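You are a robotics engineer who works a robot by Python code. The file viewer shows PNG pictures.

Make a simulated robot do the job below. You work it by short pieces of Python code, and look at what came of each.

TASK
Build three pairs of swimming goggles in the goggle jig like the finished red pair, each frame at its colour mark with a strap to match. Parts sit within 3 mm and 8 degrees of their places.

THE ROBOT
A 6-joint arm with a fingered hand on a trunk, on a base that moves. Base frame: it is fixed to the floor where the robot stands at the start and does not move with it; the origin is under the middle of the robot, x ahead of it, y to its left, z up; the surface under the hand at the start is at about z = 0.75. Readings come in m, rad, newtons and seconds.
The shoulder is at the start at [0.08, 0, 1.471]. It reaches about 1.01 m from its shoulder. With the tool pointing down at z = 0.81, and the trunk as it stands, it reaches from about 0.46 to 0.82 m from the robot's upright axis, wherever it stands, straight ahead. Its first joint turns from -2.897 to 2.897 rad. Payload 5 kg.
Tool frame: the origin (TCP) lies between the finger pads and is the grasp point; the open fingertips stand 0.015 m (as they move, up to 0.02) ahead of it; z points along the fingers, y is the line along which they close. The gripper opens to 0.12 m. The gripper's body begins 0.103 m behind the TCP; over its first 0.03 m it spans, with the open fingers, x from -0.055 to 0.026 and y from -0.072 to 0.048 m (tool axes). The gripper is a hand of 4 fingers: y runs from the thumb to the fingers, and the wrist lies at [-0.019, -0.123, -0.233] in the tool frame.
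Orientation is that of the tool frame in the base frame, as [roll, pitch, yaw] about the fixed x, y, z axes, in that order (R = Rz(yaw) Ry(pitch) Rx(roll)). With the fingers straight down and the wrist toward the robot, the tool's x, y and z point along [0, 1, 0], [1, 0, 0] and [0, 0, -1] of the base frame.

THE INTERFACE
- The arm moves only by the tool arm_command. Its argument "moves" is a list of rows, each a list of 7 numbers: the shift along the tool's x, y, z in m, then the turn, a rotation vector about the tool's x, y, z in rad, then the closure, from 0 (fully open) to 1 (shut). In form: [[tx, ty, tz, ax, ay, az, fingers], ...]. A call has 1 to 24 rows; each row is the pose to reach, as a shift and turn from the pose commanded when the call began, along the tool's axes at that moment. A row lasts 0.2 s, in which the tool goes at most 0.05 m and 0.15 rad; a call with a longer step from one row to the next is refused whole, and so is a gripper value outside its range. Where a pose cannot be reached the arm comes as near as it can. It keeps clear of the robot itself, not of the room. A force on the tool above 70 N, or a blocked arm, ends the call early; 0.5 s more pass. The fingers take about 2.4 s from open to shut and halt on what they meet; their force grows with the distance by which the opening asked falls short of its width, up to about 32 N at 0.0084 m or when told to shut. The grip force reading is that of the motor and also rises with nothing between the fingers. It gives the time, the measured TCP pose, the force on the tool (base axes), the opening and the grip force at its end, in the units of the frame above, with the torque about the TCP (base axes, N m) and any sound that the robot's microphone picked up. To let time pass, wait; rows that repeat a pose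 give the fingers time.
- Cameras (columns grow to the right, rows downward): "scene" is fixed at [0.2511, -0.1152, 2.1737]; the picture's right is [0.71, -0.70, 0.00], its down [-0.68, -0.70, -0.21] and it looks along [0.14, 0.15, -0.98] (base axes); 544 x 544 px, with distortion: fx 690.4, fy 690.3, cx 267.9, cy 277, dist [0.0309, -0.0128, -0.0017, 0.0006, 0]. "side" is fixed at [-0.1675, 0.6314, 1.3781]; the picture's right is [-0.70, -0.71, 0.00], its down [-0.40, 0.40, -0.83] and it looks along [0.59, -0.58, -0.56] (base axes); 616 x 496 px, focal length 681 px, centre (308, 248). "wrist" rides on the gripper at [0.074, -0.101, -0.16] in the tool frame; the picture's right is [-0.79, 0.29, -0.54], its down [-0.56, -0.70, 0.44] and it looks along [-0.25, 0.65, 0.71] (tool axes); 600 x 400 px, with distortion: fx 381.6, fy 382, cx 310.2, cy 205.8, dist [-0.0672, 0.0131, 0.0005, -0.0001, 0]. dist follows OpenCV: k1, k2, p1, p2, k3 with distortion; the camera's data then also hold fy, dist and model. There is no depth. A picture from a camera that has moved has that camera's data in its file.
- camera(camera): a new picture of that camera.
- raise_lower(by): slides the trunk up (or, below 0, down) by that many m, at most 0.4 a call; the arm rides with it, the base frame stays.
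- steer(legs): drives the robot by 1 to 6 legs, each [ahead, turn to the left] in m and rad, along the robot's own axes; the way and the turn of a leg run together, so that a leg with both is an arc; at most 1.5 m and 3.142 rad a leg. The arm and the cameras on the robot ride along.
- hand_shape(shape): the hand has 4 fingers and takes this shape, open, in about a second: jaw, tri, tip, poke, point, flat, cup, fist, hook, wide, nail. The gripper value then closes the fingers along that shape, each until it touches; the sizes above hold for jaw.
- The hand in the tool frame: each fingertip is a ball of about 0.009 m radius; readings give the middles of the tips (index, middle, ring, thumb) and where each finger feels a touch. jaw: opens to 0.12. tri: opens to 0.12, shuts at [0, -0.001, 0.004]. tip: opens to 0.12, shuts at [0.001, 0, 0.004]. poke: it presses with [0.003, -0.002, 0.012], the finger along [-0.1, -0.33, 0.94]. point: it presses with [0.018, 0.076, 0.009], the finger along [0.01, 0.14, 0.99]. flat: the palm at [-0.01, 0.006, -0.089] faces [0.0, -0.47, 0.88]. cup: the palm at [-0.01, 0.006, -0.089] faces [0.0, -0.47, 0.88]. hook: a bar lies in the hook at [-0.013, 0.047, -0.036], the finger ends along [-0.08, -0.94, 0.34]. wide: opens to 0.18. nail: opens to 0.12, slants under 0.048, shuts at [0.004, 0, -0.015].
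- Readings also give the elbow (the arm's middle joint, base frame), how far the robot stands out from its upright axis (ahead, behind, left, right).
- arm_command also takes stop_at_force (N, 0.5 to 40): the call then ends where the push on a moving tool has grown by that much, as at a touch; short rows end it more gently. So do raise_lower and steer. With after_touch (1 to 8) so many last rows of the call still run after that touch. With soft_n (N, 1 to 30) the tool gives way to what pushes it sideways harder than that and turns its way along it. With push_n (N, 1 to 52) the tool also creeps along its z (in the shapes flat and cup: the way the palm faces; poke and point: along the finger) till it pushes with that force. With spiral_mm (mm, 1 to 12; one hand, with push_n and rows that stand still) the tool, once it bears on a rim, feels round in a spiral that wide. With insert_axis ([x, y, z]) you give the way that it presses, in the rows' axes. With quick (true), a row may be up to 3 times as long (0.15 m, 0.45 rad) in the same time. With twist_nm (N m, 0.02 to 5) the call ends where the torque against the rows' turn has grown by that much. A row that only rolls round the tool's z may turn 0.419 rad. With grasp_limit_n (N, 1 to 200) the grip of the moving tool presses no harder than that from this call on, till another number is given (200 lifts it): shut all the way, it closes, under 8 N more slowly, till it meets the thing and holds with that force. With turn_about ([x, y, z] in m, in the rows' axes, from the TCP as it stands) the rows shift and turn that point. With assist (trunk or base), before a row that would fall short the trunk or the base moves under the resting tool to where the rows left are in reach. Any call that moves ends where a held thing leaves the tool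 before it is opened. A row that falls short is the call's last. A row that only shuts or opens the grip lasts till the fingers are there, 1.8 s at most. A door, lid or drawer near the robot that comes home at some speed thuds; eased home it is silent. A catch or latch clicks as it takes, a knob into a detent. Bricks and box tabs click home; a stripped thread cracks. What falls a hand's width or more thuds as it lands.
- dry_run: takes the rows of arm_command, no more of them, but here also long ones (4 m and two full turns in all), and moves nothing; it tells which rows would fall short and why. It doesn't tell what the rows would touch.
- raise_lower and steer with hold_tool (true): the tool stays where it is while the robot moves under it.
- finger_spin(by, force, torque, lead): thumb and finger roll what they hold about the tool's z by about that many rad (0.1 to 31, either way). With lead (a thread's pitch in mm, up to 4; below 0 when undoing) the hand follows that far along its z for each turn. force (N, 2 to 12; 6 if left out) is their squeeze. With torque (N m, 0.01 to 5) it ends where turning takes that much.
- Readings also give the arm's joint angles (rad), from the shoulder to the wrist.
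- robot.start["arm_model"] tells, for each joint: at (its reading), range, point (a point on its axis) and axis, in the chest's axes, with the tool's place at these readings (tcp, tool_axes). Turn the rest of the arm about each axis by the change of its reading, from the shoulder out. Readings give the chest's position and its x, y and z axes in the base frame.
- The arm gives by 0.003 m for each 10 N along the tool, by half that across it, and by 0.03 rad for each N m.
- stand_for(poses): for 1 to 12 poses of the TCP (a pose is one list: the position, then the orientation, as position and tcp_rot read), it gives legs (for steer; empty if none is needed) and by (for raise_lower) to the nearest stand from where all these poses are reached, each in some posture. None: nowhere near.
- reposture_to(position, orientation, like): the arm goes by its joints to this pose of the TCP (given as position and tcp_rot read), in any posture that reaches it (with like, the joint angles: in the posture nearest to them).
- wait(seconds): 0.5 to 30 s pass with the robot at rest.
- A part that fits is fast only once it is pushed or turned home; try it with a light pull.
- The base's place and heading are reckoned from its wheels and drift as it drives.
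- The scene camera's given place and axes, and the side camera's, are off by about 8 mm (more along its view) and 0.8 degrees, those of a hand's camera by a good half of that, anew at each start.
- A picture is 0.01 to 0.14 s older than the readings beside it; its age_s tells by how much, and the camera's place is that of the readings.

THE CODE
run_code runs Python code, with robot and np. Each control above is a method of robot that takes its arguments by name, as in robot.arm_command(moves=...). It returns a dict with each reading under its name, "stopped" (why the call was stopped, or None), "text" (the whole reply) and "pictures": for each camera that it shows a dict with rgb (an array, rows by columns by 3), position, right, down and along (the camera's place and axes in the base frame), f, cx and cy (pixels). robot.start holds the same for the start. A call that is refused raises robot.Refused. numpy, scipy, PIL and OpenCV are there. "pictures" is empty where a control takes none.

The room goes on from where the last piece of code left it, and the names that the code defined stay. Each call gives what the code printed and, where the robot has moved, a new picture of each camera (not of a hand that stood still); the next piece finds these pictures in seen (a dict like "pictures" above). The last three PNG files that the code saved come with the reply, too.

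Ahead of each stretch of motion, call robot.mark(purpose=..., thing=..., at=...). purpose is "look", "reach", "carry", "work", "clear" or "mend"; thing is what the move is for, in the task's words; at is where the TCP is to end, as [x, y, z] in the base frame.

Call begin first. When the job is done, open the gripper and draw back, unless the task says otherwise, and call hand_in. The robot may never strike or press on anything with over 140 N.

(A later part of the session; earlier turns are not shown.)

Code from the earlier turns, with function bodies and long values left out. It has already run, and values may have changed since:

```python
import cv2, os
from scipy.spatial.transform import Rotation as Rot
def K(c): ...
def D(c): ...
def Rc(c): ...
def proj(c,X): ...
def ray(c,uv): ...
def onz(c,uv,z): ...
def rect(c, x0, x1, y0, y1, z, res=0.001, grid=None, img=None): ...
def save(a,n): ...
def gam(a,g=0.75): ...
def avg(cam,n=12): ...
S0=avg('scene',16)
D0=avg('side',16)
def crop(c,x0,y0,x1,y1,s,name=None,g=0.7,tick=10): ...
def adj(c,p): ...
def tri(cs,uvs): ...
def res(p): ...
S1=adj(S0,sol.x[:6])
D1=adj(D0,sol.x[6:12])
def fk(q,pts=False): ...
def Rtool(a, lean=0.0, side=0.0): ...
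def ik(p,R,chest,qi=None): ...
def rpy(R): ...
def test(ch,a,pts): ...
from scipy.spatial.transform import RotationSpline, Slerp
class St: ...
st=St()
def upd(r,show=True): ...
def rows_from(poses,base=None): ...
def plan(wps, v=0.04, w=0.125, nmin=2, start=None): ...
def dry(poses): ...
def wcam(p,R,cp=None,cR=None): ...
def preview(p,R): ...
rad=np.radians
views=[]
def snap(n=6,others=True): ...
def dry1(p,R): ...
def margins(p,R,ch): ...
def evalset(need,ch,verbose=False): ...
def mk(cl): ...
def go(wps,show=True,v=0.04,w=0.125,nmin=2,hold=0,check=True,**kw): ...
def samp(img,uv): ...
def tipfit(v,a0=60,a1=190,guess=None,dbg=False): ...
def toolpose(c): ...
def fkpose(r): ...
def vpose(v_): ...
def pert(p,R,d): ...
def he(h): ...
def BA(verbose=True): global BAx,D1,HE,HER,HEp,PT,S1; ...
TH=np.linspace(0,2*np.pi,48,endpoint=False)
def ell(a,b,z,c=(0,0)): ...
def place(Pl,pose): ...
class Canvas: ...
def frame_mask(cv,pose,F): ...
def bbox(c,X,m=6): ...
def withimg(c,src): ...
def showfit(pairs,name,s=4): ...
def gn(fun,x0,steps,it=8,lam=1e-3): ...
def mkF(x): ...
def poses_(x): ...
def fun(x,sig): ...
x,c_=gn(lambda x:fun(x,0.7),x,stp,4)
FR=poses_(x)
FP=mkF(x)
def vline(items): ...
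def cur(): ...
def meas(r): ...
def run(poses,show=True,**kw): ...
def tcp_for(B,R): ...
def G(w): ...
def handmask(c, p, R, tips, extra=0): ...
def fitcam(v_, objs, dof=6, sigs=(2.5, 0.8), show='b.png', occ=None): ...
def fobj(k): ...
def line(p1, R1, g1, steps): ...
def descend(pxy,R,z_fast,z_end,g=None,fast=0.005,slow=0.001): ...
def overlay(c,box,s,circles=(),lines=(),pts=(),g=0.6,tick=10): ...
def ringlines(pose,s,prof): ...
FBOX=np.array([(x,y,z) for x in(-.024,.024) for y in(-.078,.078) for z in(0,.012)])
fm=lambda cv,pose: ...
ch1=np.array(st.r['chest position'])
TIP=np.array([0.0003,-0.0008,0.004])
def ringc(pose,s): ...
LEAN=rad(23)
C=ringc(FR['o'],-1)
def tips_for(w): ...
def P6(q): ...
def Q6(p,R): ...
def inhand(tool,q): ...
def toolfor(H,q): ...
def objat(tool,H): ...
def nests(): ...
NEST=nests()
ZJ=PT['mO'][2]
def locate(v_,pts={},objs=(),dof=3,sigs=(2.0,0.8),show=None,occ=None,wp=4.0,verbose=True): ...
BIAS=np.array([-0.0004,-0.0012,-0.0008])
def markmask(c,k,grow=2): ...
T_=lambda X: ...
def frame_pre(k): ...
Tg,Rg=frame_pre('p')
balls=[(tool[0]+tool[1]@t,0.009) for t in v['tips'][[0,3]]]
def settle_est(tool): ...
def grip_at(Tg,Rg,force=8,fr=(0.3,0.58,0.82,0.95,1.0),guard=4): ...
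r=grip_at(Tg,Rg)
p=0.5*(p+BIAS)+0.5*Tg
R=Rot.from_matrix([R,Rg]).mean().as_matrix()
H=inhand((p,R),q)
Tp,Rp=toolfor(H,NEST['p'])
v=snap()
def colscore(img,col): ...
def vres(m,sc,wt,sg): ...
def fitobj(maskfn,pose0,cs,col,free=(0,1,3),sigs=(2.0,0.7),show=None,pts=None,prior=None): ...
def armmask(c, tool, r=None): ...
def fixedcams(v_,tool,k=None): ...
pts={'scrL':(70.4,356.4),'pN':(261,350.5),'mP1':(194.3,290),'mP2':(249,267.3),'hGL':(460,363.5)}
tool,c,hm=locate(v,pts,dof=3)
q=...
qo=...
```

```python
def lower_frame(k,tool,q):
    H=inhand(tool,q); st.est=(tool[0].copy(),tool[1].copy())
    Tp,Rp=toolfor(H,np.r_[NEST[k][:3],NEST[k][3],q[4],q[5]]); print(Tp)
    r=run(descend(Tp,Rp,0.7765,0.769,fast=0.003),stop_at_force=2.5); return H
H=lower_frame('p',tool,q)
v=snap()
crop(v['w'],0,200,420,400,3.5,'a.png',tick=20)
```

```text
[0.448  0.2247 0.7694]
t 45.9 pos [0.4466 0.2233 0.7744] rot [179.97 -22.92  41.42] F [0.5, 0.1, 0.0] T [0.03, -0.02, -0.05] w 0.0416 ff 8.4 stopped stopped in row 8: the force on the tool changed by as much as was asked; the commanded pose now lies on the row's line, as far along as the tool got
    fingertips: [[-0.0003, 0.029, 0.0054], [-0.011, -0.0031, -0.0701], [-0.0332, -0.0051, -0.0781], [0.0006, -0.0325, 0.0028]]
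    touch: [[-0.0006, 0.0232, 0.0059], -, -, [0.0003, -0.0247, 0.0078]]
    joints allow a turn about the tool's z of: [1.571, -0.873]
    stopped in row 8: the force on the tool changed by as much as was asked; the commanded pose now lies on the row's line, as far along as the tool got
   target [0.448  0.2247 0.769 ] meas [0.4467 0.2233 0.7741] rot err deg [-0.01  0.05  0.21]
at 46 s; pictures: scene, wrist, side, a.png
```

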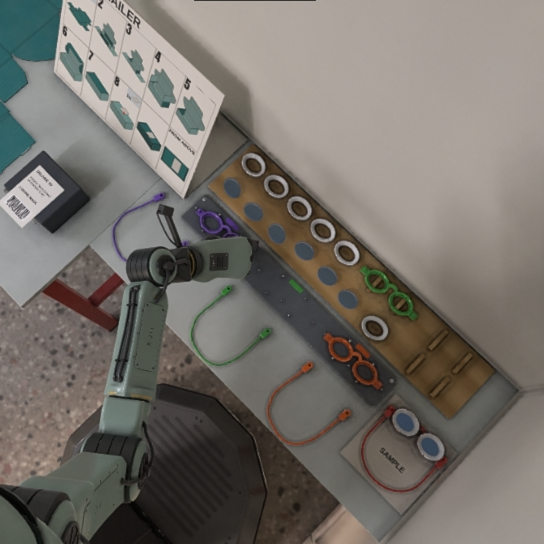

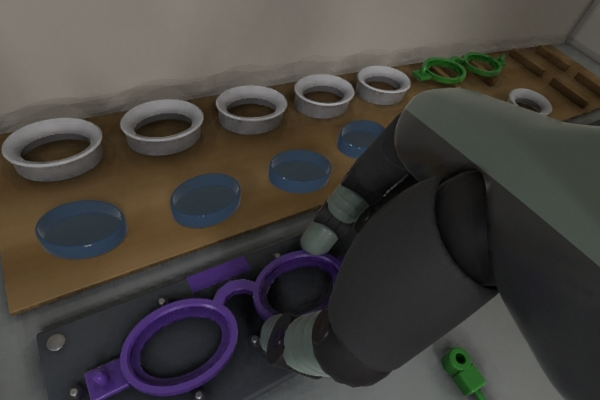

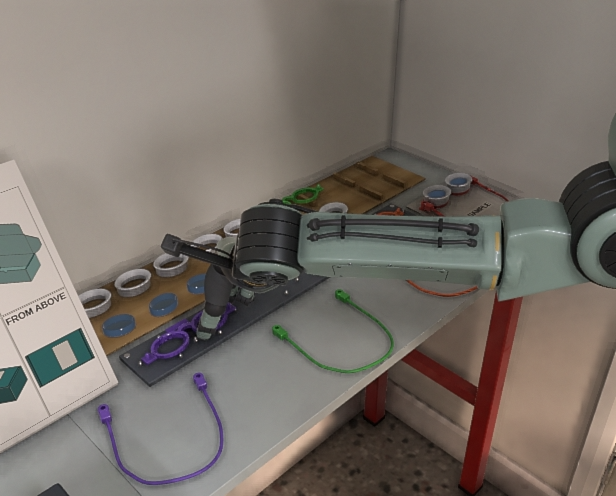

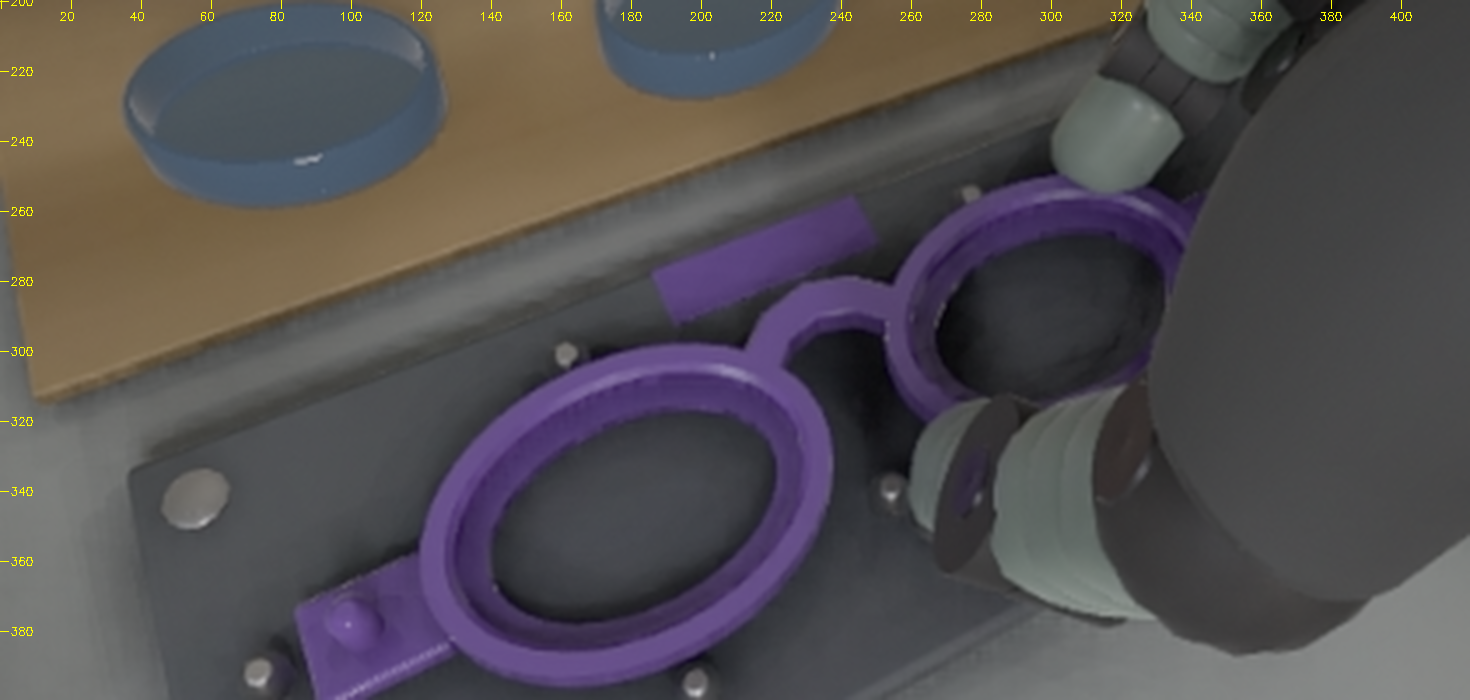

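```python
pts={'pL':(73.3,391.8),'pBL':(198.3,394.4),'pN':(254.3,339.3),'pTL':(161.4,300.7),'pTR':(277,254.6),'scrL':(55.6,341.8),'mP1':(185.7,277.7),'mP2':(243.7,255.5),'mP3':(251,268.5),'mP4':(193,292.2)}
tool,c,hm=locate(v,pts,dof=3)
q=fitobj(fm,objat(tool,H),[(c,np.maximum(hm,markmask(c,'p')))]+fixedcams(v,tool,'p'),'p',free=range(6),pts=FBOX,prior=[.002,.002,.001,.03,.03,.03]); print(np.degrees(q[3:]),'rel',q[:4]-NEST['p'])
assert np.abs(q[:2]-NEST['p'][:2]).max()<0.0016 and abs(q[3]-NEST['p'][3])<0.025
def release(w1,w2,up=0.026,thing=''):
    p,R=cur(); robot.mark(purpose='clear',thing=thing,at=list(p+[0,0,up]))
    return run([(p,R,G(w1)),(p+[0,0,0.001],R,G((w1+2*w2)/3)),(p+[0,0,0.005],R,G(w2)),(p+[0,0,0.005+(up-.005)*.5],R,G(w2)),(p+[0,0,up],R,G(w2))])
release(0.050,0.058,thing='purple frame')
Tg,Rg=frame_pre('g'); print(Tg)
robot.mark(purpose='reach',thing='green frame',at=list(Tg))
p,R=cur()
go([(p+[0.012,-0.035,0.014],Rg,None),(Tg+[-0.025,0.03,0.036],Rg,None),(Tg+[-0.003,0.001,0.018],Rg,None)],v=0.042)
v=snap()
tool,c,hm=locate(v,{},[fobj('g')],show='c.png'); print(tool[0]-Tg)
qq=fitobj(fm,NEST['p'],fixedcams(v,tool,'p'),'p',free=(0,1,2,3),pts=FBOX,show='b.png'); print('purple',qq[:4]-NEST['p']); FR['p']=list(qq[:4]); FR['o']=list(qo[:4])
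```

```text
locate d [0.0007 0.0017 0.0004] tool [0.4471 0.2238 0.7735] pt res [[0.6, -0.3], [0.0, 0.2], [-0.2, -0.5], [0.1, 0.3], [0.1, 1.2], [-0.9, -0.2], [-0.1, -0.5], [-0.6, -0.6], [0.8, 0.4], [-0.0, -0.0]]
[ 0.1636 -2.0206  0.6164] rel [-0.0008 -0.0008  0.0047  0.0067]
t 48.3 pos [0.4468 0.2249 0.7999] rot [179.85 -22.92  41.48] F [-0.3, -0.4, -0.7] T [-0.02, -0.01, -0.02] w 0.0581 ff 0.0 stopped None
    fingertips: [[0.0002, 0.0384, 0.0045], [-0.0113, -0.0032, -0.0555], [-0.0332, -0.0089, -0.0657], [-0.0002, -0.0392, 0.0025]]
    joints allow a turn about the tool's z of: [1.571, -0.873]
   target [0.4467 0.2233 0.8001] meas [0.4468 0.2238 0.8001] rot err deg [-0.05 -0.05 -0.01]
[ 0.5995 -0.1132  0.772 ]
t 50.9 pos [ 0.5977 -0.1112  0.7912] rot [-179.85  -22.92   38.67] F [-0.1, -0.2, 0.6] T [-0.04, 0.02, -0.01] w 0.0581 ff 0.0 stopped None
    fingertips: [[0.0002, 0.0384, 0.0045], [-0.0113, -0.0032, -0.0555], [-0.0332, -0.0089, -0.0657], [-0.0002, -0.0392, 0.0025]]
    joints allow a turn about the tool's z of: [1.571, -1.92]
   target [ 0.5965 -0.1122  0.79  ] meas [ 0.597  -0.1116  0.7906] rot err deg [ 0.07  0.1  -0.13]
locate d [ 0.0002 -0.0001 -0.0013] tool [ 0.5963 -0.1132  0.7882] pt res 
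[-0.0031  0.      0.0162]
purple [ 0.0001 -0.0001  0.0007  0.0106]
at 51 s; pictures: scene, wrist, side, c.png, b.png
```

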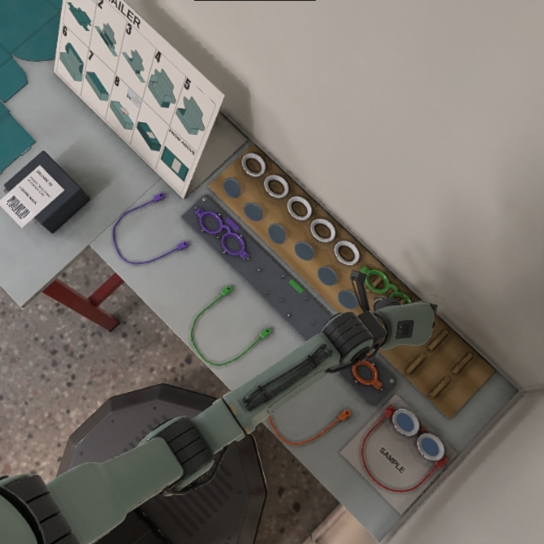

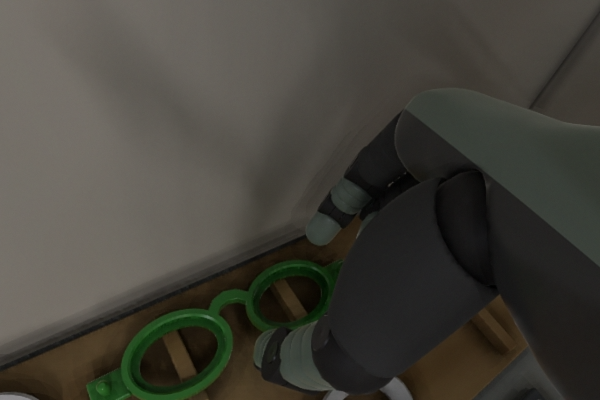

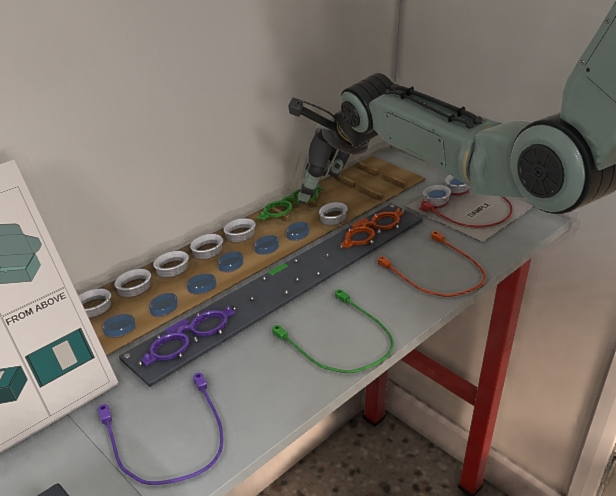

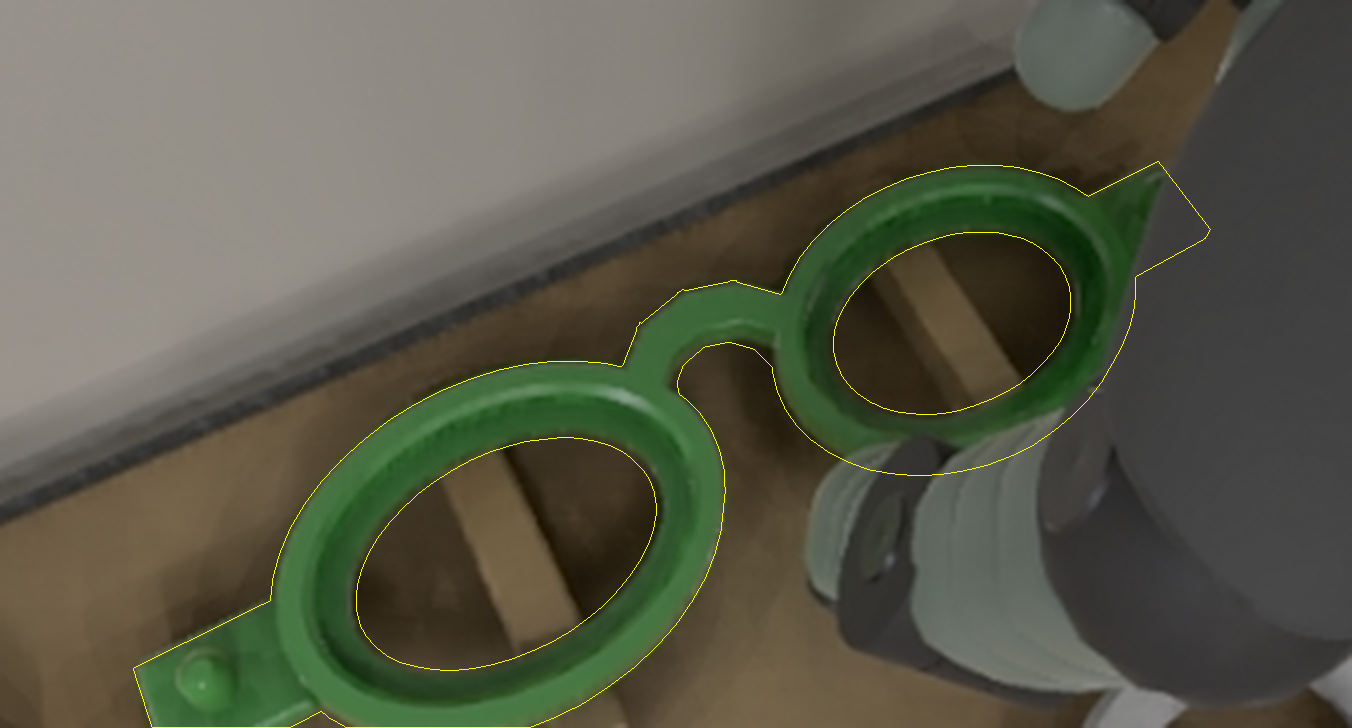

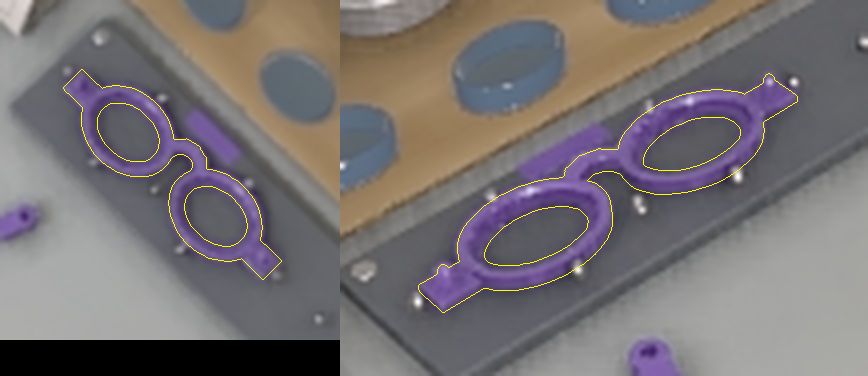

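```python
settle_est(tool); off=tool[0]-vpose(v)[0]
r=grip_at(Tg,Rg)
assert 0.036<r['gripper_width']<0.047
v=snap(others=False)
p,R=vpose(v); p=0.5*(p+off)+0.5*Tg; R=Rot.from_matrix([R,Rg]).mean().as_matrix()
c=withimg(wcam(p,R,HEp,HER),v['w']); hm=handmask(None,None,None,v['tips'])
q=fitobj(fm,FR['g'],[(c,hm)],'g',pts=FBOX); print(q,np.degrees(q[3]))
H=inhand((p,R),q); st.est=(p-off+np.array([0,0,-0.0005]),R)
Tp,Rp=toolfor(H,NEST['g']); print(Tp)
robot.mark(purpose='carry',thing='green frame',at=list(Tp))
p,R=cur()
go([(p+[-0.001,0,0.018],R,1),(p+[-0.025,0.015,0.038],R,1),(Tp+[0.025,-0.02,0.040],Rp,1),(Tp+[0,0,0.016],Rp,1)],v=0.035)
v=snap()
crop(v['w'],0,200,420,400,3.5,'a.png',tick=20)
```

```text
t 52.1 pos [ 0.6008 -0.1107  0.7743] rot [-179.97  -22.92   38.73] F [-0.1, -0.2, -0.6] T [-0.02, 0.0, -0.02] w 0.0581 ff 0.0 stopped None
    fingertips: [[0.0002, 0.0384, 0.0045], [-0.0113, -0.0032, -0.0555], [-0.0332, -0.0089, -0.0657], [-0.0002, -0.0392, 0.0025]]
    joints allow a turn about the tool's z of: [1.571, -1.745]
   target [ 0.5995 -0.1132  0.772 ] meas [ 0.6    -0.1116  0.7739] rot err deg [-0.05  0.05 -0.12]
t 53.8 pos [ 0.6008 -0.1107  0.7746] rot [-179.97  -22.92   38.73] F [-0.9, 0.1, 0.5] T [0.02, 0.0, -0.01] w 0.0429 ff 7.8 stopped None
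    mean force: [-0.22, 0.13, 0.24]
    fingertips: [[-0.0002, 0.0279, 0.0047], [-0.011, -0.0039, -0.0663], [-0.0329, -0.0077, -0.0748], [-0.0004, -0.0326, 0.0022]]
    touch: [[-0.0005, 0.0215, 0.0044], -, -, [0.0007, -0.0245, 0.0049]]
    joints allow a turn about the tool's z of: [1.571, -1.745]
   target [ 0.5995 -0.1132  0.772 ] meas [ 0.6    -0.1116  0.7741] rot err deg [-0.05  0.08 -0.13]
[ 0.6008 -0.0792  0.7612 -0.0301  0.      0.    ] -1.7246387843858937
[0.447  0.0327 0.7658]
t 56.1 pos [0.4463 0.0324 0.7824] rot [179.97 -23.26  40.51] F [0.1, 0.4, 0.7] T [-0.01, 0.04, 0.01] w 0.0417 ff 8.2 stopped None
    fingertips: [[-0.0002, 0.0279, 0.0047], [-0.0104, -0.0034, -0.07], [-0.0346, -0.0054, -0.078], [-0.0004, -0.0326, 0.0022]]
    touch: [[-0.0006, 0.0217, 0.0047], -, -, [0.0014, -0.0255, 0.0059]]
    joints allow a turn about the tool's z of: [2.094, -0.524]
   target [0.447  0.0327 0.7818] meas [0.4465 0.0324 0.782 ] rot err deg [ 0.14 -0.26  0.1 ]
at 56 s; pictures: scene, wrist, side, a.png
```

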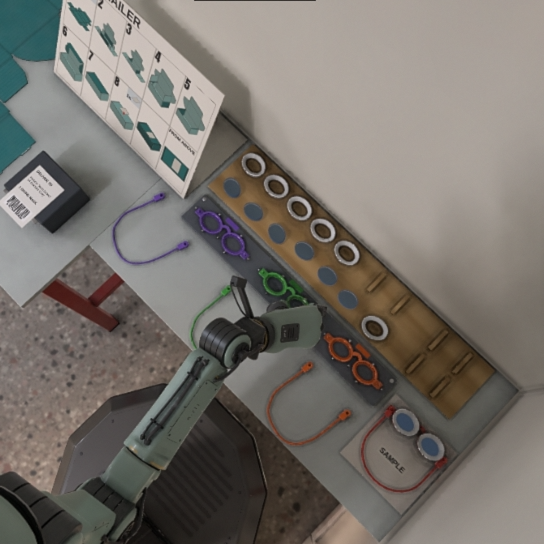

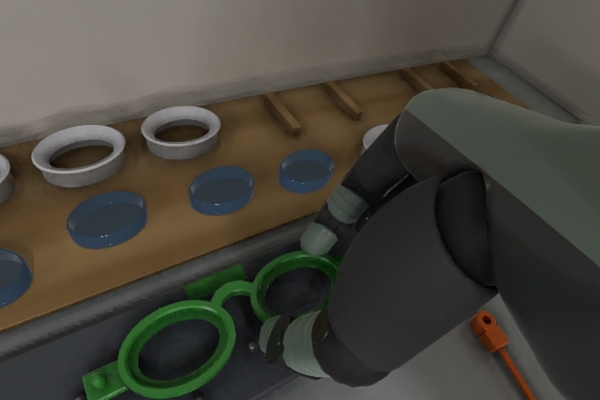

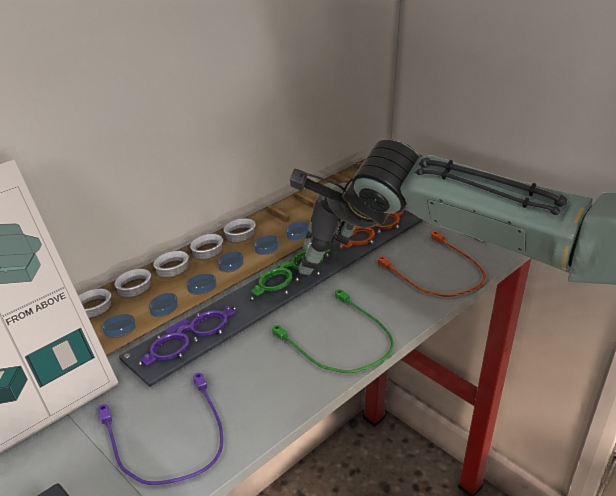

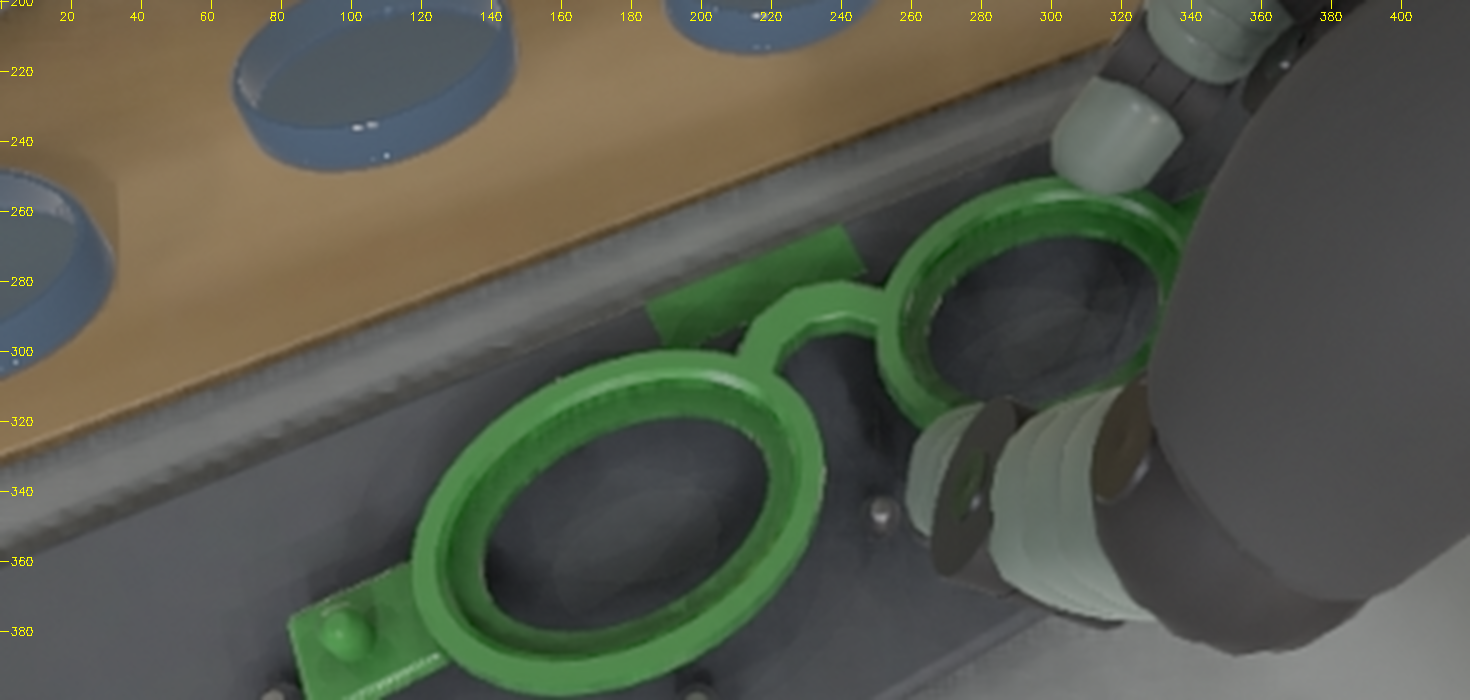

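```python
BIAS=np.array([0,0,-0.0003])
pts={'gL':(78,399.3),'gBL':(198.5,399.5),'gN':(251.5,346),'mG1':(184,287),'mG2':(240,263.8),'mG3':(247.3,276.8)}
tool,c,hm=locate(v,pts,dof=3)
q=fitobj(fm,objat(tool,H),[(c,np.maximum(hm,markmask(c,'g')))]+fixedcams(v,tool,'g'),'g',free=range(6),pts=FBOX,prior=[.002,.002,.001,.03,.03,.03]); print(np.degrees(q[3:]),'rel',q[:4]-NEST['g'])
H=lower_frame('g',tool,q)
v=snap()
crop(v['w'],0,200,420,400,3.5,'a.png',tick=20)
```

```text
locate d [-0.0014 -0.0001  0.0015] tool [0.4453 0.0324 0.783 ] pt res [[0.7, 0.9], [0.2, 0.8], [-0.4, -0.8], [-0.3, -1.0], [-0.1, -0.3], [-0.1, -0.0]]
[-0.5821 -2.6748 -0.2552] rel [-0.0012 -0.0003  0.0139 -0.0063]
[0.4467 0.0328 0.7691]
t 58.2 pos [0.447  0.0341 0.7742] rot [-179.97  -23.15   40.91] F [-0.5, 0.2, 0.7] T [0.05, -0.05, 0.03] w 0.0416 ff 7.9 stopped stopped in row 8: the force on the tool changed by as much as was asked; the commanded pose now lies on the row's line, as far along as the tool got
    fingertips: [[-0.0002, 0.0279, 0.0047], [-0.0104, -0.0034, -0.07], [-0.0346, -0.0054, -0.078], [0.001, -0.032, 0.0031]]
    touch: [[-0.0007, 0.0218, 0.0045], -, -, [0.0001, -0.026, 0.0065]]
    joints allow a turn about the tool's z of: [2.094, -0.524]
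    stopped in row 8: the force on the tool changed by as much as was asked; the commanded pose now lies on the row's line, as far along as the tool got
   target [0.4467 0.0328 0.769 ] meas [0.4469 0.0338 0.7741] rot err deg [0.09 0.11 0.16]
at 58 s; pictures: scene, wrist, side, a.png
```

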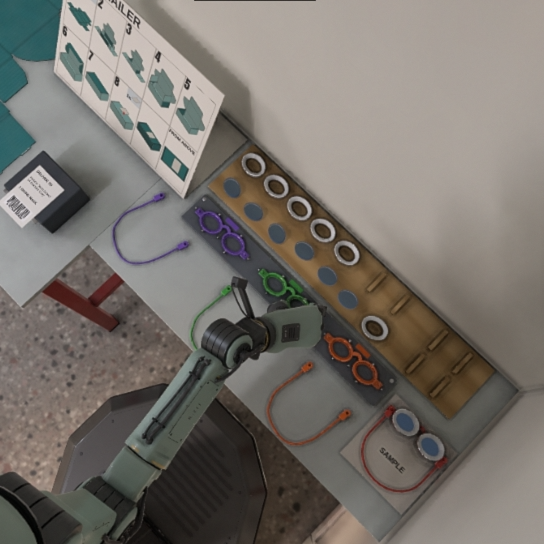

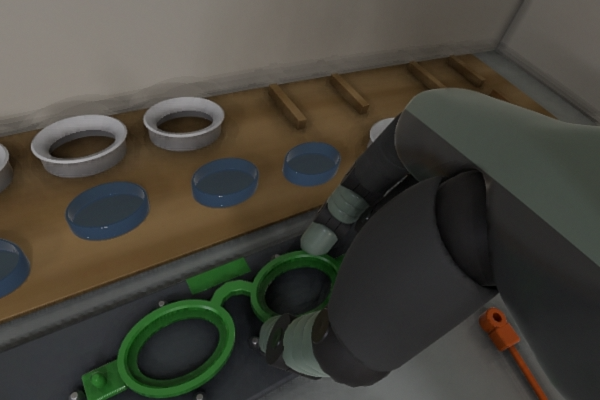

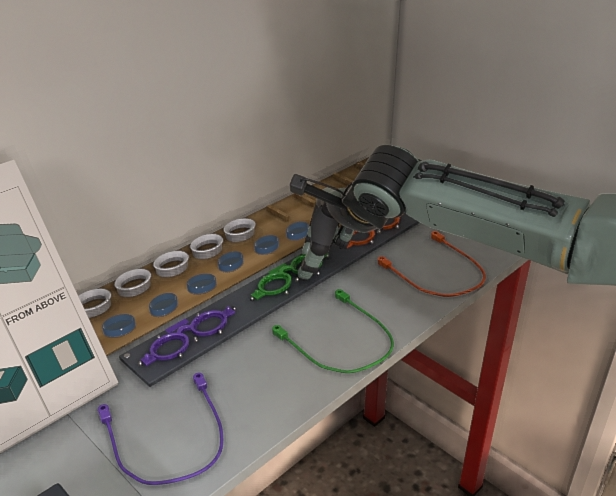

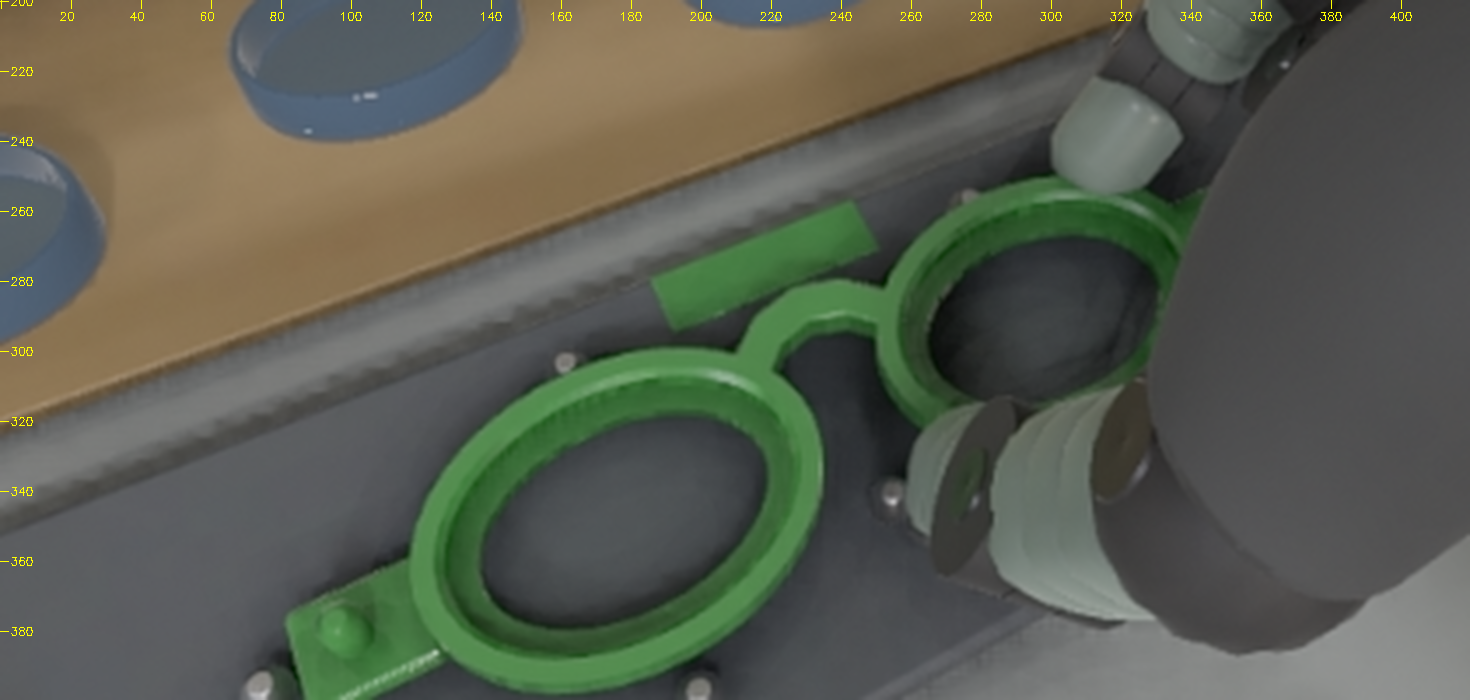

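```python
pts={'gL':(73.8,395.2),'gBL':(199.6,396.6),'gN':(254.8,340.5),'gTL':(161,303),'mG1':(185.5,279.6),'mG2':(243.3,256.8),'mG3':(251,270.4),'mG4':(192.6,294.3)}
tool,c,hm=locate(v,pts,dof=3)
q=fitobj(fm,objat(tool,H),[(c,np.maximum(hm,markmask(c,'g')))]+fixedcams(v,tool,'g'),'g',free=range(6),pts=FBOX,prior=[.002,.002,.001,.03,.03,.03]); print(np.degrees(q[3:]),'rel',q[:4]-NEST['g'])
vG=v
for i,v_ in enumerate(views): print(i,v_['r']['t'],'c' in v_,end=' | ')
vP=[v_ for v_ in views if v_['r']['t']==45.9][0]
o1=crop(vG['w'],465,295,545,375,9,g=0.55); o2=crop(vP['w'],425,330,505,400,9,g=0.55); o2=np.pad(o2,((0,90),(0,0),(0,0)))
save(np.hstack([o1,o2]),'a.png')
save(np.hstack([crop(D0,185,365,220,400,16),crop(D0,88,397,123,432,16)]),'b.png')
```

```text
locate d [-0.     -0.0007 -0.0003] tool [0.4469 0.033  0.7735] pt res [[0.7, 0.3], [0.1, 0.4], [-0.2, -0.2], [0.4, 0.6], [-0.4, -0.9], [0.0, -0.5], [-0.2, -0.5], [-0.5, 0.4]]
[-0.0768 -2.0194  0.0799] rel [0.0003 0.0002 0.0048 0.0025]
0 3.3 True | 1 4.8 True | 2 8.9 True | 3 10.6 True | 4 12.3 False | 5 14.2 False | 6 15.4 False | 7 19.3 False | 8 23.2 False | 9 25.5 False | 10 28.6 False | 11 30.7 True | 12 32.6 True | 13 35.1 True | 14 37.0 True | 15 40.0 False | 16 43.8 True | 17 45.9 True | 18 50.9 True | 19 53.8 False | 20 56.1 True | 21 58.2 True |
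at 58 s; pictures: a.png, b.png
```

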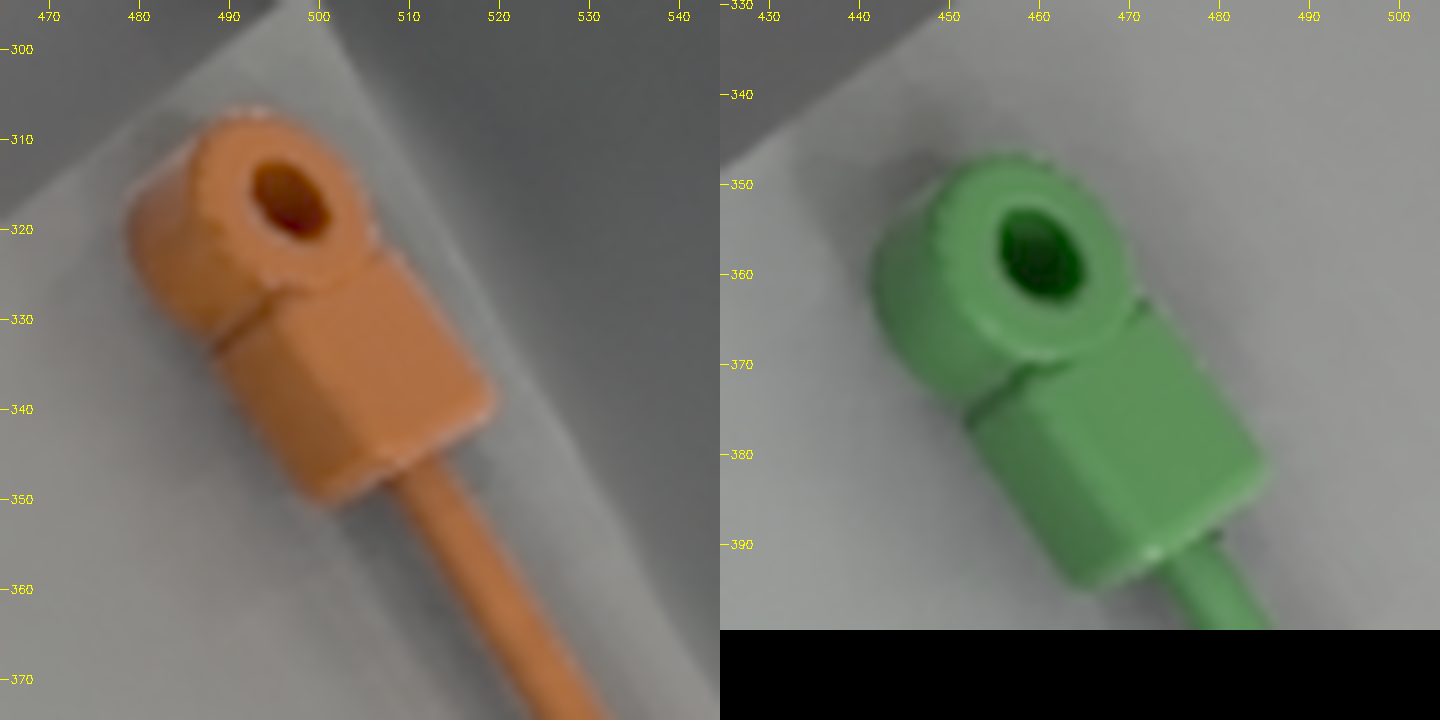

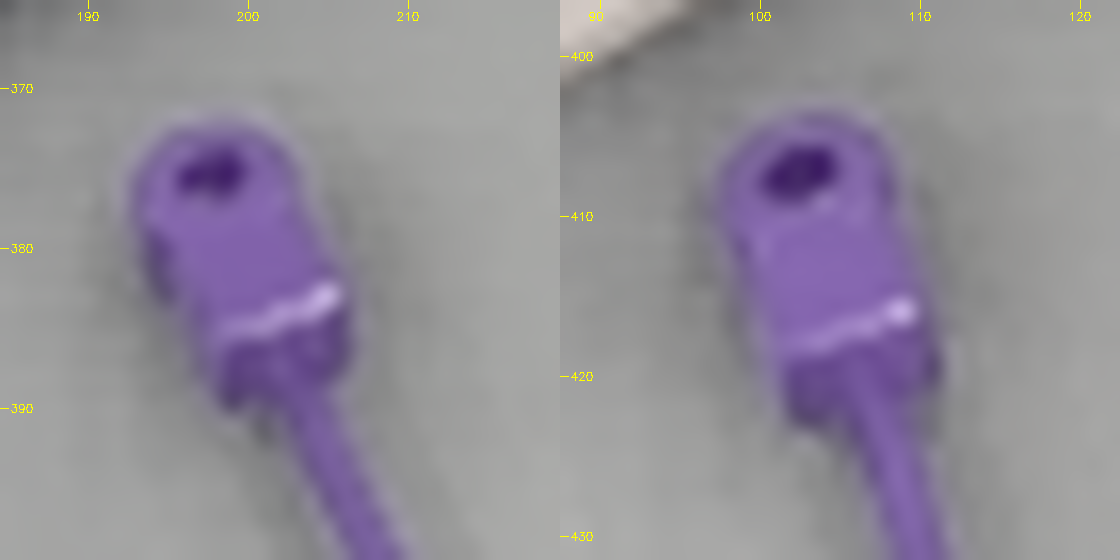

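```python
CP=dict(r=.0062,h=.009,bw=.0055,b0=.004,b1=.018,bh=.008,cr=.0017,cz=.004)
def clip_mask(cv,pose,C=None,cord=True):
    C=CP if C is None else C; T=lambda X:place(X,pose)
    m=cv.poly(T(np.r_[ell(C['r'],C['r'],0),ell(C['r'],C['r'],C['h'])]))
    e=.0008
    m=np.maximum(m,cv.poly(T(np.array([(x,s*y,z) for x in(-C['b0'],-C['b1']) for s in(1,-1) for y,z in((C['bw'],e),(C['bw']-e,0),(C['bw'],C['bh']-e),(C['bw']-e,C['bh']))]))))
    if cord: m=np.maximum(m,cv.poly(T(np.array([(x,C['cr']*np.cos(t),C['cz']+C['cr']*np.sin(t)) for x in(-.015,-.04) for t in TH[::4]]))))
    return m
CBOX=np.array([(x,y,z) for x in(-.021,.007) for y in(-.007,.007) for z in(0,.009)])
ZT=0.7497
CL={'PL':(*PT['hPL'][:2],ZT,rad(-15)),'PR':(*PT['hPR'][:2],ZT,rad(-13)),'GL':(*PT['hGL'][:2],ZT,0),'GR':(*PT['hGR'][:2],ZT,0),'OL':(*PT['hOL'][:2],ZT,rad(-5)),'OR':(*PT['hOR'][:2],ZT,rad(-5))}
ccol={'P':'p','G':'g','O':'oj'}
SC0=withimg(S1,S0); DC0=withimg(D1,D0)
its=[]
for n,cs in (('GL',[vP['c'],SC0,DC0]),('OL',[vG['c'],SC0,DC0]),('PR',[SC0,DC0])):
    for c in cs:
        b=bbox(c,place(CBOX,CL[n]),4); sc=colscore(c['rgbf'],ccol[n[0]])[b[1]:b[3],b[0]:b[2]]; its.append((n,Canvas(c,b),sc))
ck=['r','h','bw','b1','bh','cz']; nn=['GL','OL','PR']
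def cf(x,sg):
    C=dict(CP); C.update(zip(ck,x[12:]))
    return np.concatenate([vres(cv.down(clip_mask(cv,list(x[4*nn.index(n):4*nn.index(n)+4]),C)),sc,np.ones_like(sc),sg) for n,cv,sc in its]+[(x[12:]-[CP[k] for k in ck])/.002])
x=np.r_[np.ravel([CL[n] for n in nn]),[CP[k] for k in ck]]
for sg in(1.5,0.6): x,c_=gn(lambda x:cf(x,sg),x,np.r_[[.0003,.0003,.0003,.02]*3,[.0003]*6],6)
print(x[:12].reshape(3,4),dict(zip(ck,x[12:].round(4)))); C=dict(CP); C.update(zip(ck,x[12:]))
showfit([(cv,clip_mask(cv,list(x[4*nn.index(n):4*nn.index(n)+4]),C)) for n,cv,sc in its],'a.png')
for n in CL:
    q=fitobj(lambda cv,p:clip_mask(cv,p,C),CL[n],[(SC0,None),(DC0,None)],ccol[n[0]],free=(0,1,2,3),pts=CBOX); CL[n]=list(q[:4]); print(n,q[:3],np.degrees(q[3]).round(1))
```

```text
Traceback (most recent call last):
  File "code46", line 18, in <module>
    b=bbox(c,place(CBOX,CL[n]),4); sc=colscore(c['rgbf'],ccol[n[0]])[b[1]:b[3],b[0]:b[2]]; its.append((n,Canvas(c,b),sc))
             ~~~~~^^^^^^^^^^^^
  File "code20", line 5, in place
    if isinstance(pose,tuple): return Pl@pose[1].T+pose[0]
                                      ~~^~~~~~~~~~
ValueError: matmul: Input operand 1 does not have enough dimensions (has 0, gufunc core with signature (n?,k),(k,m?)->(n?,m?) requires 1)
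at 58 s; pictures: none, as the robot has not moved
```

```python
CL={k:list(x) for k,x in CL.items()}
its=[]
for n,cs in (('GL',[vP['c'],SC0,DC0]),('OL',[vG['c'],SC0,DC0]),('PR',[SC0,DC0])):
    for c in cs:
        b=bbox(c,place(CBOX,CL[n]),4); sc=colscore(c['rgbf'],ccol[n[0]])[b[1]:b[3],b[0]:b[2]]; its.append((n,Canvas(c,b),sc))
ck=['r','h','bw','b1','bh','cz']; nn=['GL','OL','PR']
def cf(x,sg):
    C=dict(CP); C.update(zip(ck,x[12:]))
    return np.concatenate([vres(cv.down(clip_mask(cv,list(x[4*nn.index(n):4*nn.index(n)+4]),C)),sc,np.ones_like(sc),sg) for n,cv,sc in its]+[(x[12:]-[CP[k] for k in ck])/.002])
x=np.r_[np.ravel([CL[n] for n in nn]),[CP[k] for k in ck]]
for sg in(1.5,0.6): x,c_=gn(lambda x:cf(x,sg),x,np.r_[[.0003,.0003,.0003,.02]*3,[.0003]*6],6)
print(x[:12].reshape(3,4),dict(zip(ck,x[12:].round(4)))); C=dict(CP); C.update(zip(ck,x[12:]))
showfit([(cv,clip_mask(cv,list(x[4*nn.index(n):4*nn.index(n)+4]),C)) for n,cv,sc in its],'a.png')
for n in CL:
    q=fitobj(lambda cv,p:clip_mask(cv,p,C),CL[n],[(SC0,None),(DC0,None)],ccol[n[0]],free=(0,1,2,3),pts=CBOX); CL[n]=list(q[:4]); print(n,q[:3],np.degrees(q[3]).round(1))
```

```text
[[ 0.3753  0.1635  0.7481 -0.0345]
 [ 0.3799 -0.0665  0.7477 -0.118 ]
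 [ 0.3781  0.2966  0.7484 -0.3327]] {'r': np.float64(0.006), 'h': np.float64(0.009), 'bw': np.float64(0.0057), 'b1': np.float64(0.0168), 'bh': np.float64(0.0087), 'cz': np.float64(0.0037)}
PL [0.4167 0.4109 0.748 ] -17.9
PR [0.3777 0.2968 0.7486] -19.0
GL [0.3752 0.1629 0.748 ] -2.8
GR [0.3693 0.0427 0.7479] -3.3
OL [ 0.3798 -0.067   0.7478] -7.8
OR [ 0.3642 -0.1859  0.7481] -7.9
at 58 s; pictures: a.png
```

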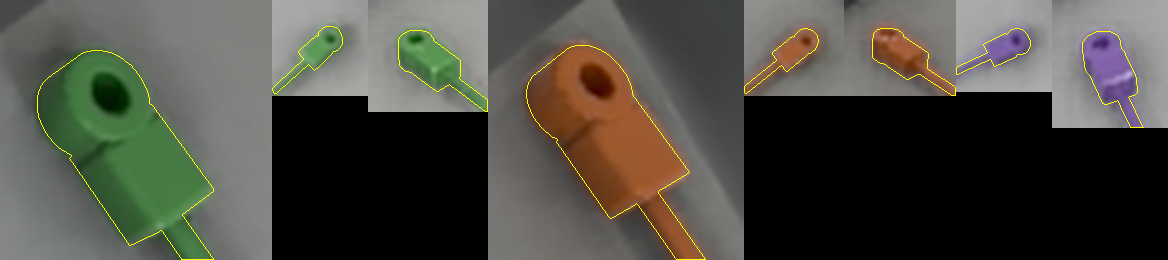

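```python
CP=C; FR['g']=list(NEST['g'])
def stud(k,s): return place(np.array([[0,s*FP['sy'],FP['th']]]),list(np.r_[FR[k][:2],ZJ,FR[k][3]]))[0]
for n in CL:
    k=n[0].lower(); s=1 if n[1]=='L' else -1
    for side in(-90,90):
        out=[]
        for pp,a in((CL[n][:2],CL[n][3]),(stud(k,s)[:2],0)):
            for z in(0.765,0.795):
                e,q=margins((pp[0],pp[1],z),Rtool(rad(side)+a),ch1); out.append('e%.3f q2 %.2f q4 %.2f q6 %.2f q7 %.2f'%(e,q[1],q[3],q[5],q[6]))
        print(n,side,' | '.join(out))
```

```text
PL -90 e0.061 q2 0.91 q4 0.21 q6 -1.59 q7 2.77 | e0.049 q2 0.95 q4 0.21 q6 -1.65 q7 2.77 | e0.018 q2 0.87 q4 0.21 q6 -1.53 q7 2.46 | e0.006 q2 0.91 q4 0.21 q6 -1.59 q7 2.45
PL 90 e0.000 q2 0.35 q4 1.13 q6 -0.99 q7 -0.82 | e0.000 q2 0.34 q4 1.24 q6 -1.08 q7 -0.77 | e0.000 q2 0.42 q4 1.02 q6 -1.23 q7 -1.33 | e0.000 q2 0.40 q4 1.14 q6 -1.32 q7 -1.27
PR -90 e0.000 q2 0.69 q4 0.54 q6 -1.82 q7 2.69 | e0.000 q2 0.63 q4 0.75 q6 -1.96 q7 2.65 | e0.000 q2 0.48 q4 0.92 q6 -1.77 q7 2.16 | e0.000 q2 0.46 q4 1.05 q6 -1.86 q7 2.11
PR 90 e0.000 q2 0.10 q4 1.47 q6 -1.15 q7 -0.92 | e0.000 q2 0.10 q4 1.57 q6 -1.23 q7 -0.87 | e0.000 q2 0.31 q4 1.19 q6 -1.43 q7 -1.51 | e0.000 q2 0.30 q4 1.29 q6 -1.51 q7 -1.45
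GL -90 e0.000 q2 0.27 q4 1.25 q6 -1.92 q7 2.18 | e0.000 q2 0.26 q4 1.36 q6 -2.00 q7 2.13 | e0.000 q2 0.39 q4 1.08 q6 -1.78 q7 2.06 | e0.000 q2 0.37 q4 1.19 q6 -1.86 q7 2.00
GL 90 e0.000 q2 0.09 q4 1.49 q6 -1.49 q7 -1.45 | e0.000 q2 0.09 q4 1.58 q6 -1.56 q7 -1.40 | e0.000 q2 0.30 q4 1.21 q6 -1.50 q7 -1.59 | e0.000 q2 0.29 q4 1.31 q6 -1.58 q7 -1.53
GR -90 e0.000 q2 0.10 q4 1.48 q6 -1.85 q7 1.95 | e0.000 q2 0.09 q4 1.57 q6 -1.93 q7 1.90 | e0.000 q2 0.23 q4 1.30 q6 -1.70 q7 1.80 | e0.000 q2 0.22 q4 1.40 q6 -1.77 q7 1.75
GR 90 e0.000 q2 0.09 q4 1.49 q6 -1.66 q7 -1.68 | e0.000 q2 0.09 q4 1.58 q6 -1.73 q7 -1.62 | e0.000 q2 0.34 q4 1.15 q6 -1.65 q7 -1.82 | e0.000 q2 0.33 q4 1.25 q6 -1.73 q7 -1.76
OL -90 e0.000 q2 0.07 q4 1.51 q6 -1.75 q7 1.79 | e0.000 q2 0.06 q4 1.61 q6 -1.82 q7 1.73 | e0.000 q2 0.20 q4 1.34 q6 -1.64 q7 1.71 | e0.000 q2 0.19 q4 1.44 q6 -1.71 q7 1.65
OL 90 e0.000 q2 0.18 q4 1.37 q6 -1.74 q7 -1.83 | e0.000 q2 0.17 q4 1.47 q6 -1.81 q7 -1.77 | e0.000 q2 0.39 q4 1.07 q6 -1.69 q7 -1.91 | e0.000 q2 0.37 q4 1.19 q6 -1.77 q7 -1.86
OR -90 e0.000 q2 0.03 q4 1.56 q6 -1.57 q7 1.55 | e0.000 q2 0.03 q4 1.65 q6 -1.65 q7 1.49 | e0.000 q2 0.21 q4 1.34 q6 -1.46 q7 1.47 | e0.000 q2 0.20 q4 1.44 q6 -1.53 q7 1.41
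OR 90 e0.000 q2 0.32 q4 1.18 q6 -1.82 q7 -2.05 | e0.000 q2 0.31 q4 1.29 q6 -1.90 q7 -2.00 | e0.000 q2 0.62 q4 0.68 q6 -1.67 q7 -2.19 | e0.000 q2 0.58 q4 0.85 q6 -1.78 q7 -2.12
at 58 s; pictures: none, as the robot has not moved
```

```python
release(0.050,0.056,up=0.022,thing='green frame')
def clip_grip(n,side=-90,lean=0.,back=0.003,h=0.0166):
    x,y,z,t=CL[n]; Rg=Rtool(rad(side)+t,0,lean)
    B=np.array([x-back*np.cos(t),y-back*np.sin(t),ZT]); T=B-Rg@TIP; T[2]=ZT+h; return T,Rg
ZT=0.7487
Tg,Rg=clip_grip('OR'); print(Tg)
robot.mark(purpose='reach',thing='orange strap',at=list(Tg))
p,R=cur()
go([(p+[-0.012,-0.035,0.014],Rtool(rad(-58),0,rad(18)),G(0.045)),(Tg+[0.008,0.03,0.034],Rtool(rad(-93),0,rad(2)),G(0.024)),(Tg+[0,0,0.014],Rg,G(0.024))],v=0.04)
v=snap()
cm=lambda cv,p:clip_mask(cv,p,CP)
def frobj(k): 
    pose=list(np.r_[FR[k][:2],ZJ+0.0003,FR[k][3]]); return (lambda cv:frame_mask(cv,pose,FP)),{'o':'oj'}.get(k,k),place(FBOX,pose)
crop(v['w'],0,0,600,400,2.4,'a.png',tick=20)
qq=fitobj(fm,NEST['g'],fixedcams(v,vpose(v),'g'),'g',free=(0,1,2,3),pts=FBOX,show='b.png'); print('green',qq[:4]-NEST['g']); FR['g']=list(qq[:4])
```

```text
t 60.6 pos [0.449  0.0338 0.7958] rot [179.97 -23.15  40.91] F [0.6, 0.1, -0.4] T [-0.01, -0.02, 0.0] w 0.0566 ff 0.1 stopped None
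    fingertips: [[-0.0002, 0.0372, 0.0053], [-0.011, -0.0039, -0.0561], [-0.0337, -0.0083, -0.0656], [-0.0003, -0.0387, 0.0037]]
    joints allow a turn about the tool's z of: [2.094, -0.524]
   target [0.4469 0.0338 0.7961] meas [0.4484 0.0335 0.7959] rot err deg [-0.02 -0.04 -0.02]
[ 0.3608 -0.1863  0.7653]
t 63.0 pos [ 0.3595 -0.1866  0.7809] rot [179.91   0.06  -8.14] F [-1.0, 0.3, 0.5] T [0.01, -0.01, 0.0] w 0.022 ff 0.0 stopped None
    fingertips: [[0.0017, 0.0205, 0.0045], [-0.0105, -0.0045, -0.0544], [-0.0333, -0.0098, -0.0654], [0.0002, -0.0231, 0.0037]]
    joints allow a turn about the tool's z of: [0.873, -3.665]
   target [ 0.3608 -0.1863  0.7793] meas [ 0.3598 -0.1864  0.7804] rot err deg [-0.12  0.01 -0.22]
green [ 0.0001 -0.0008  0.0006 -0.0008]
at 63 s; pictures: scene, wrist, side, a.png, b.png
```

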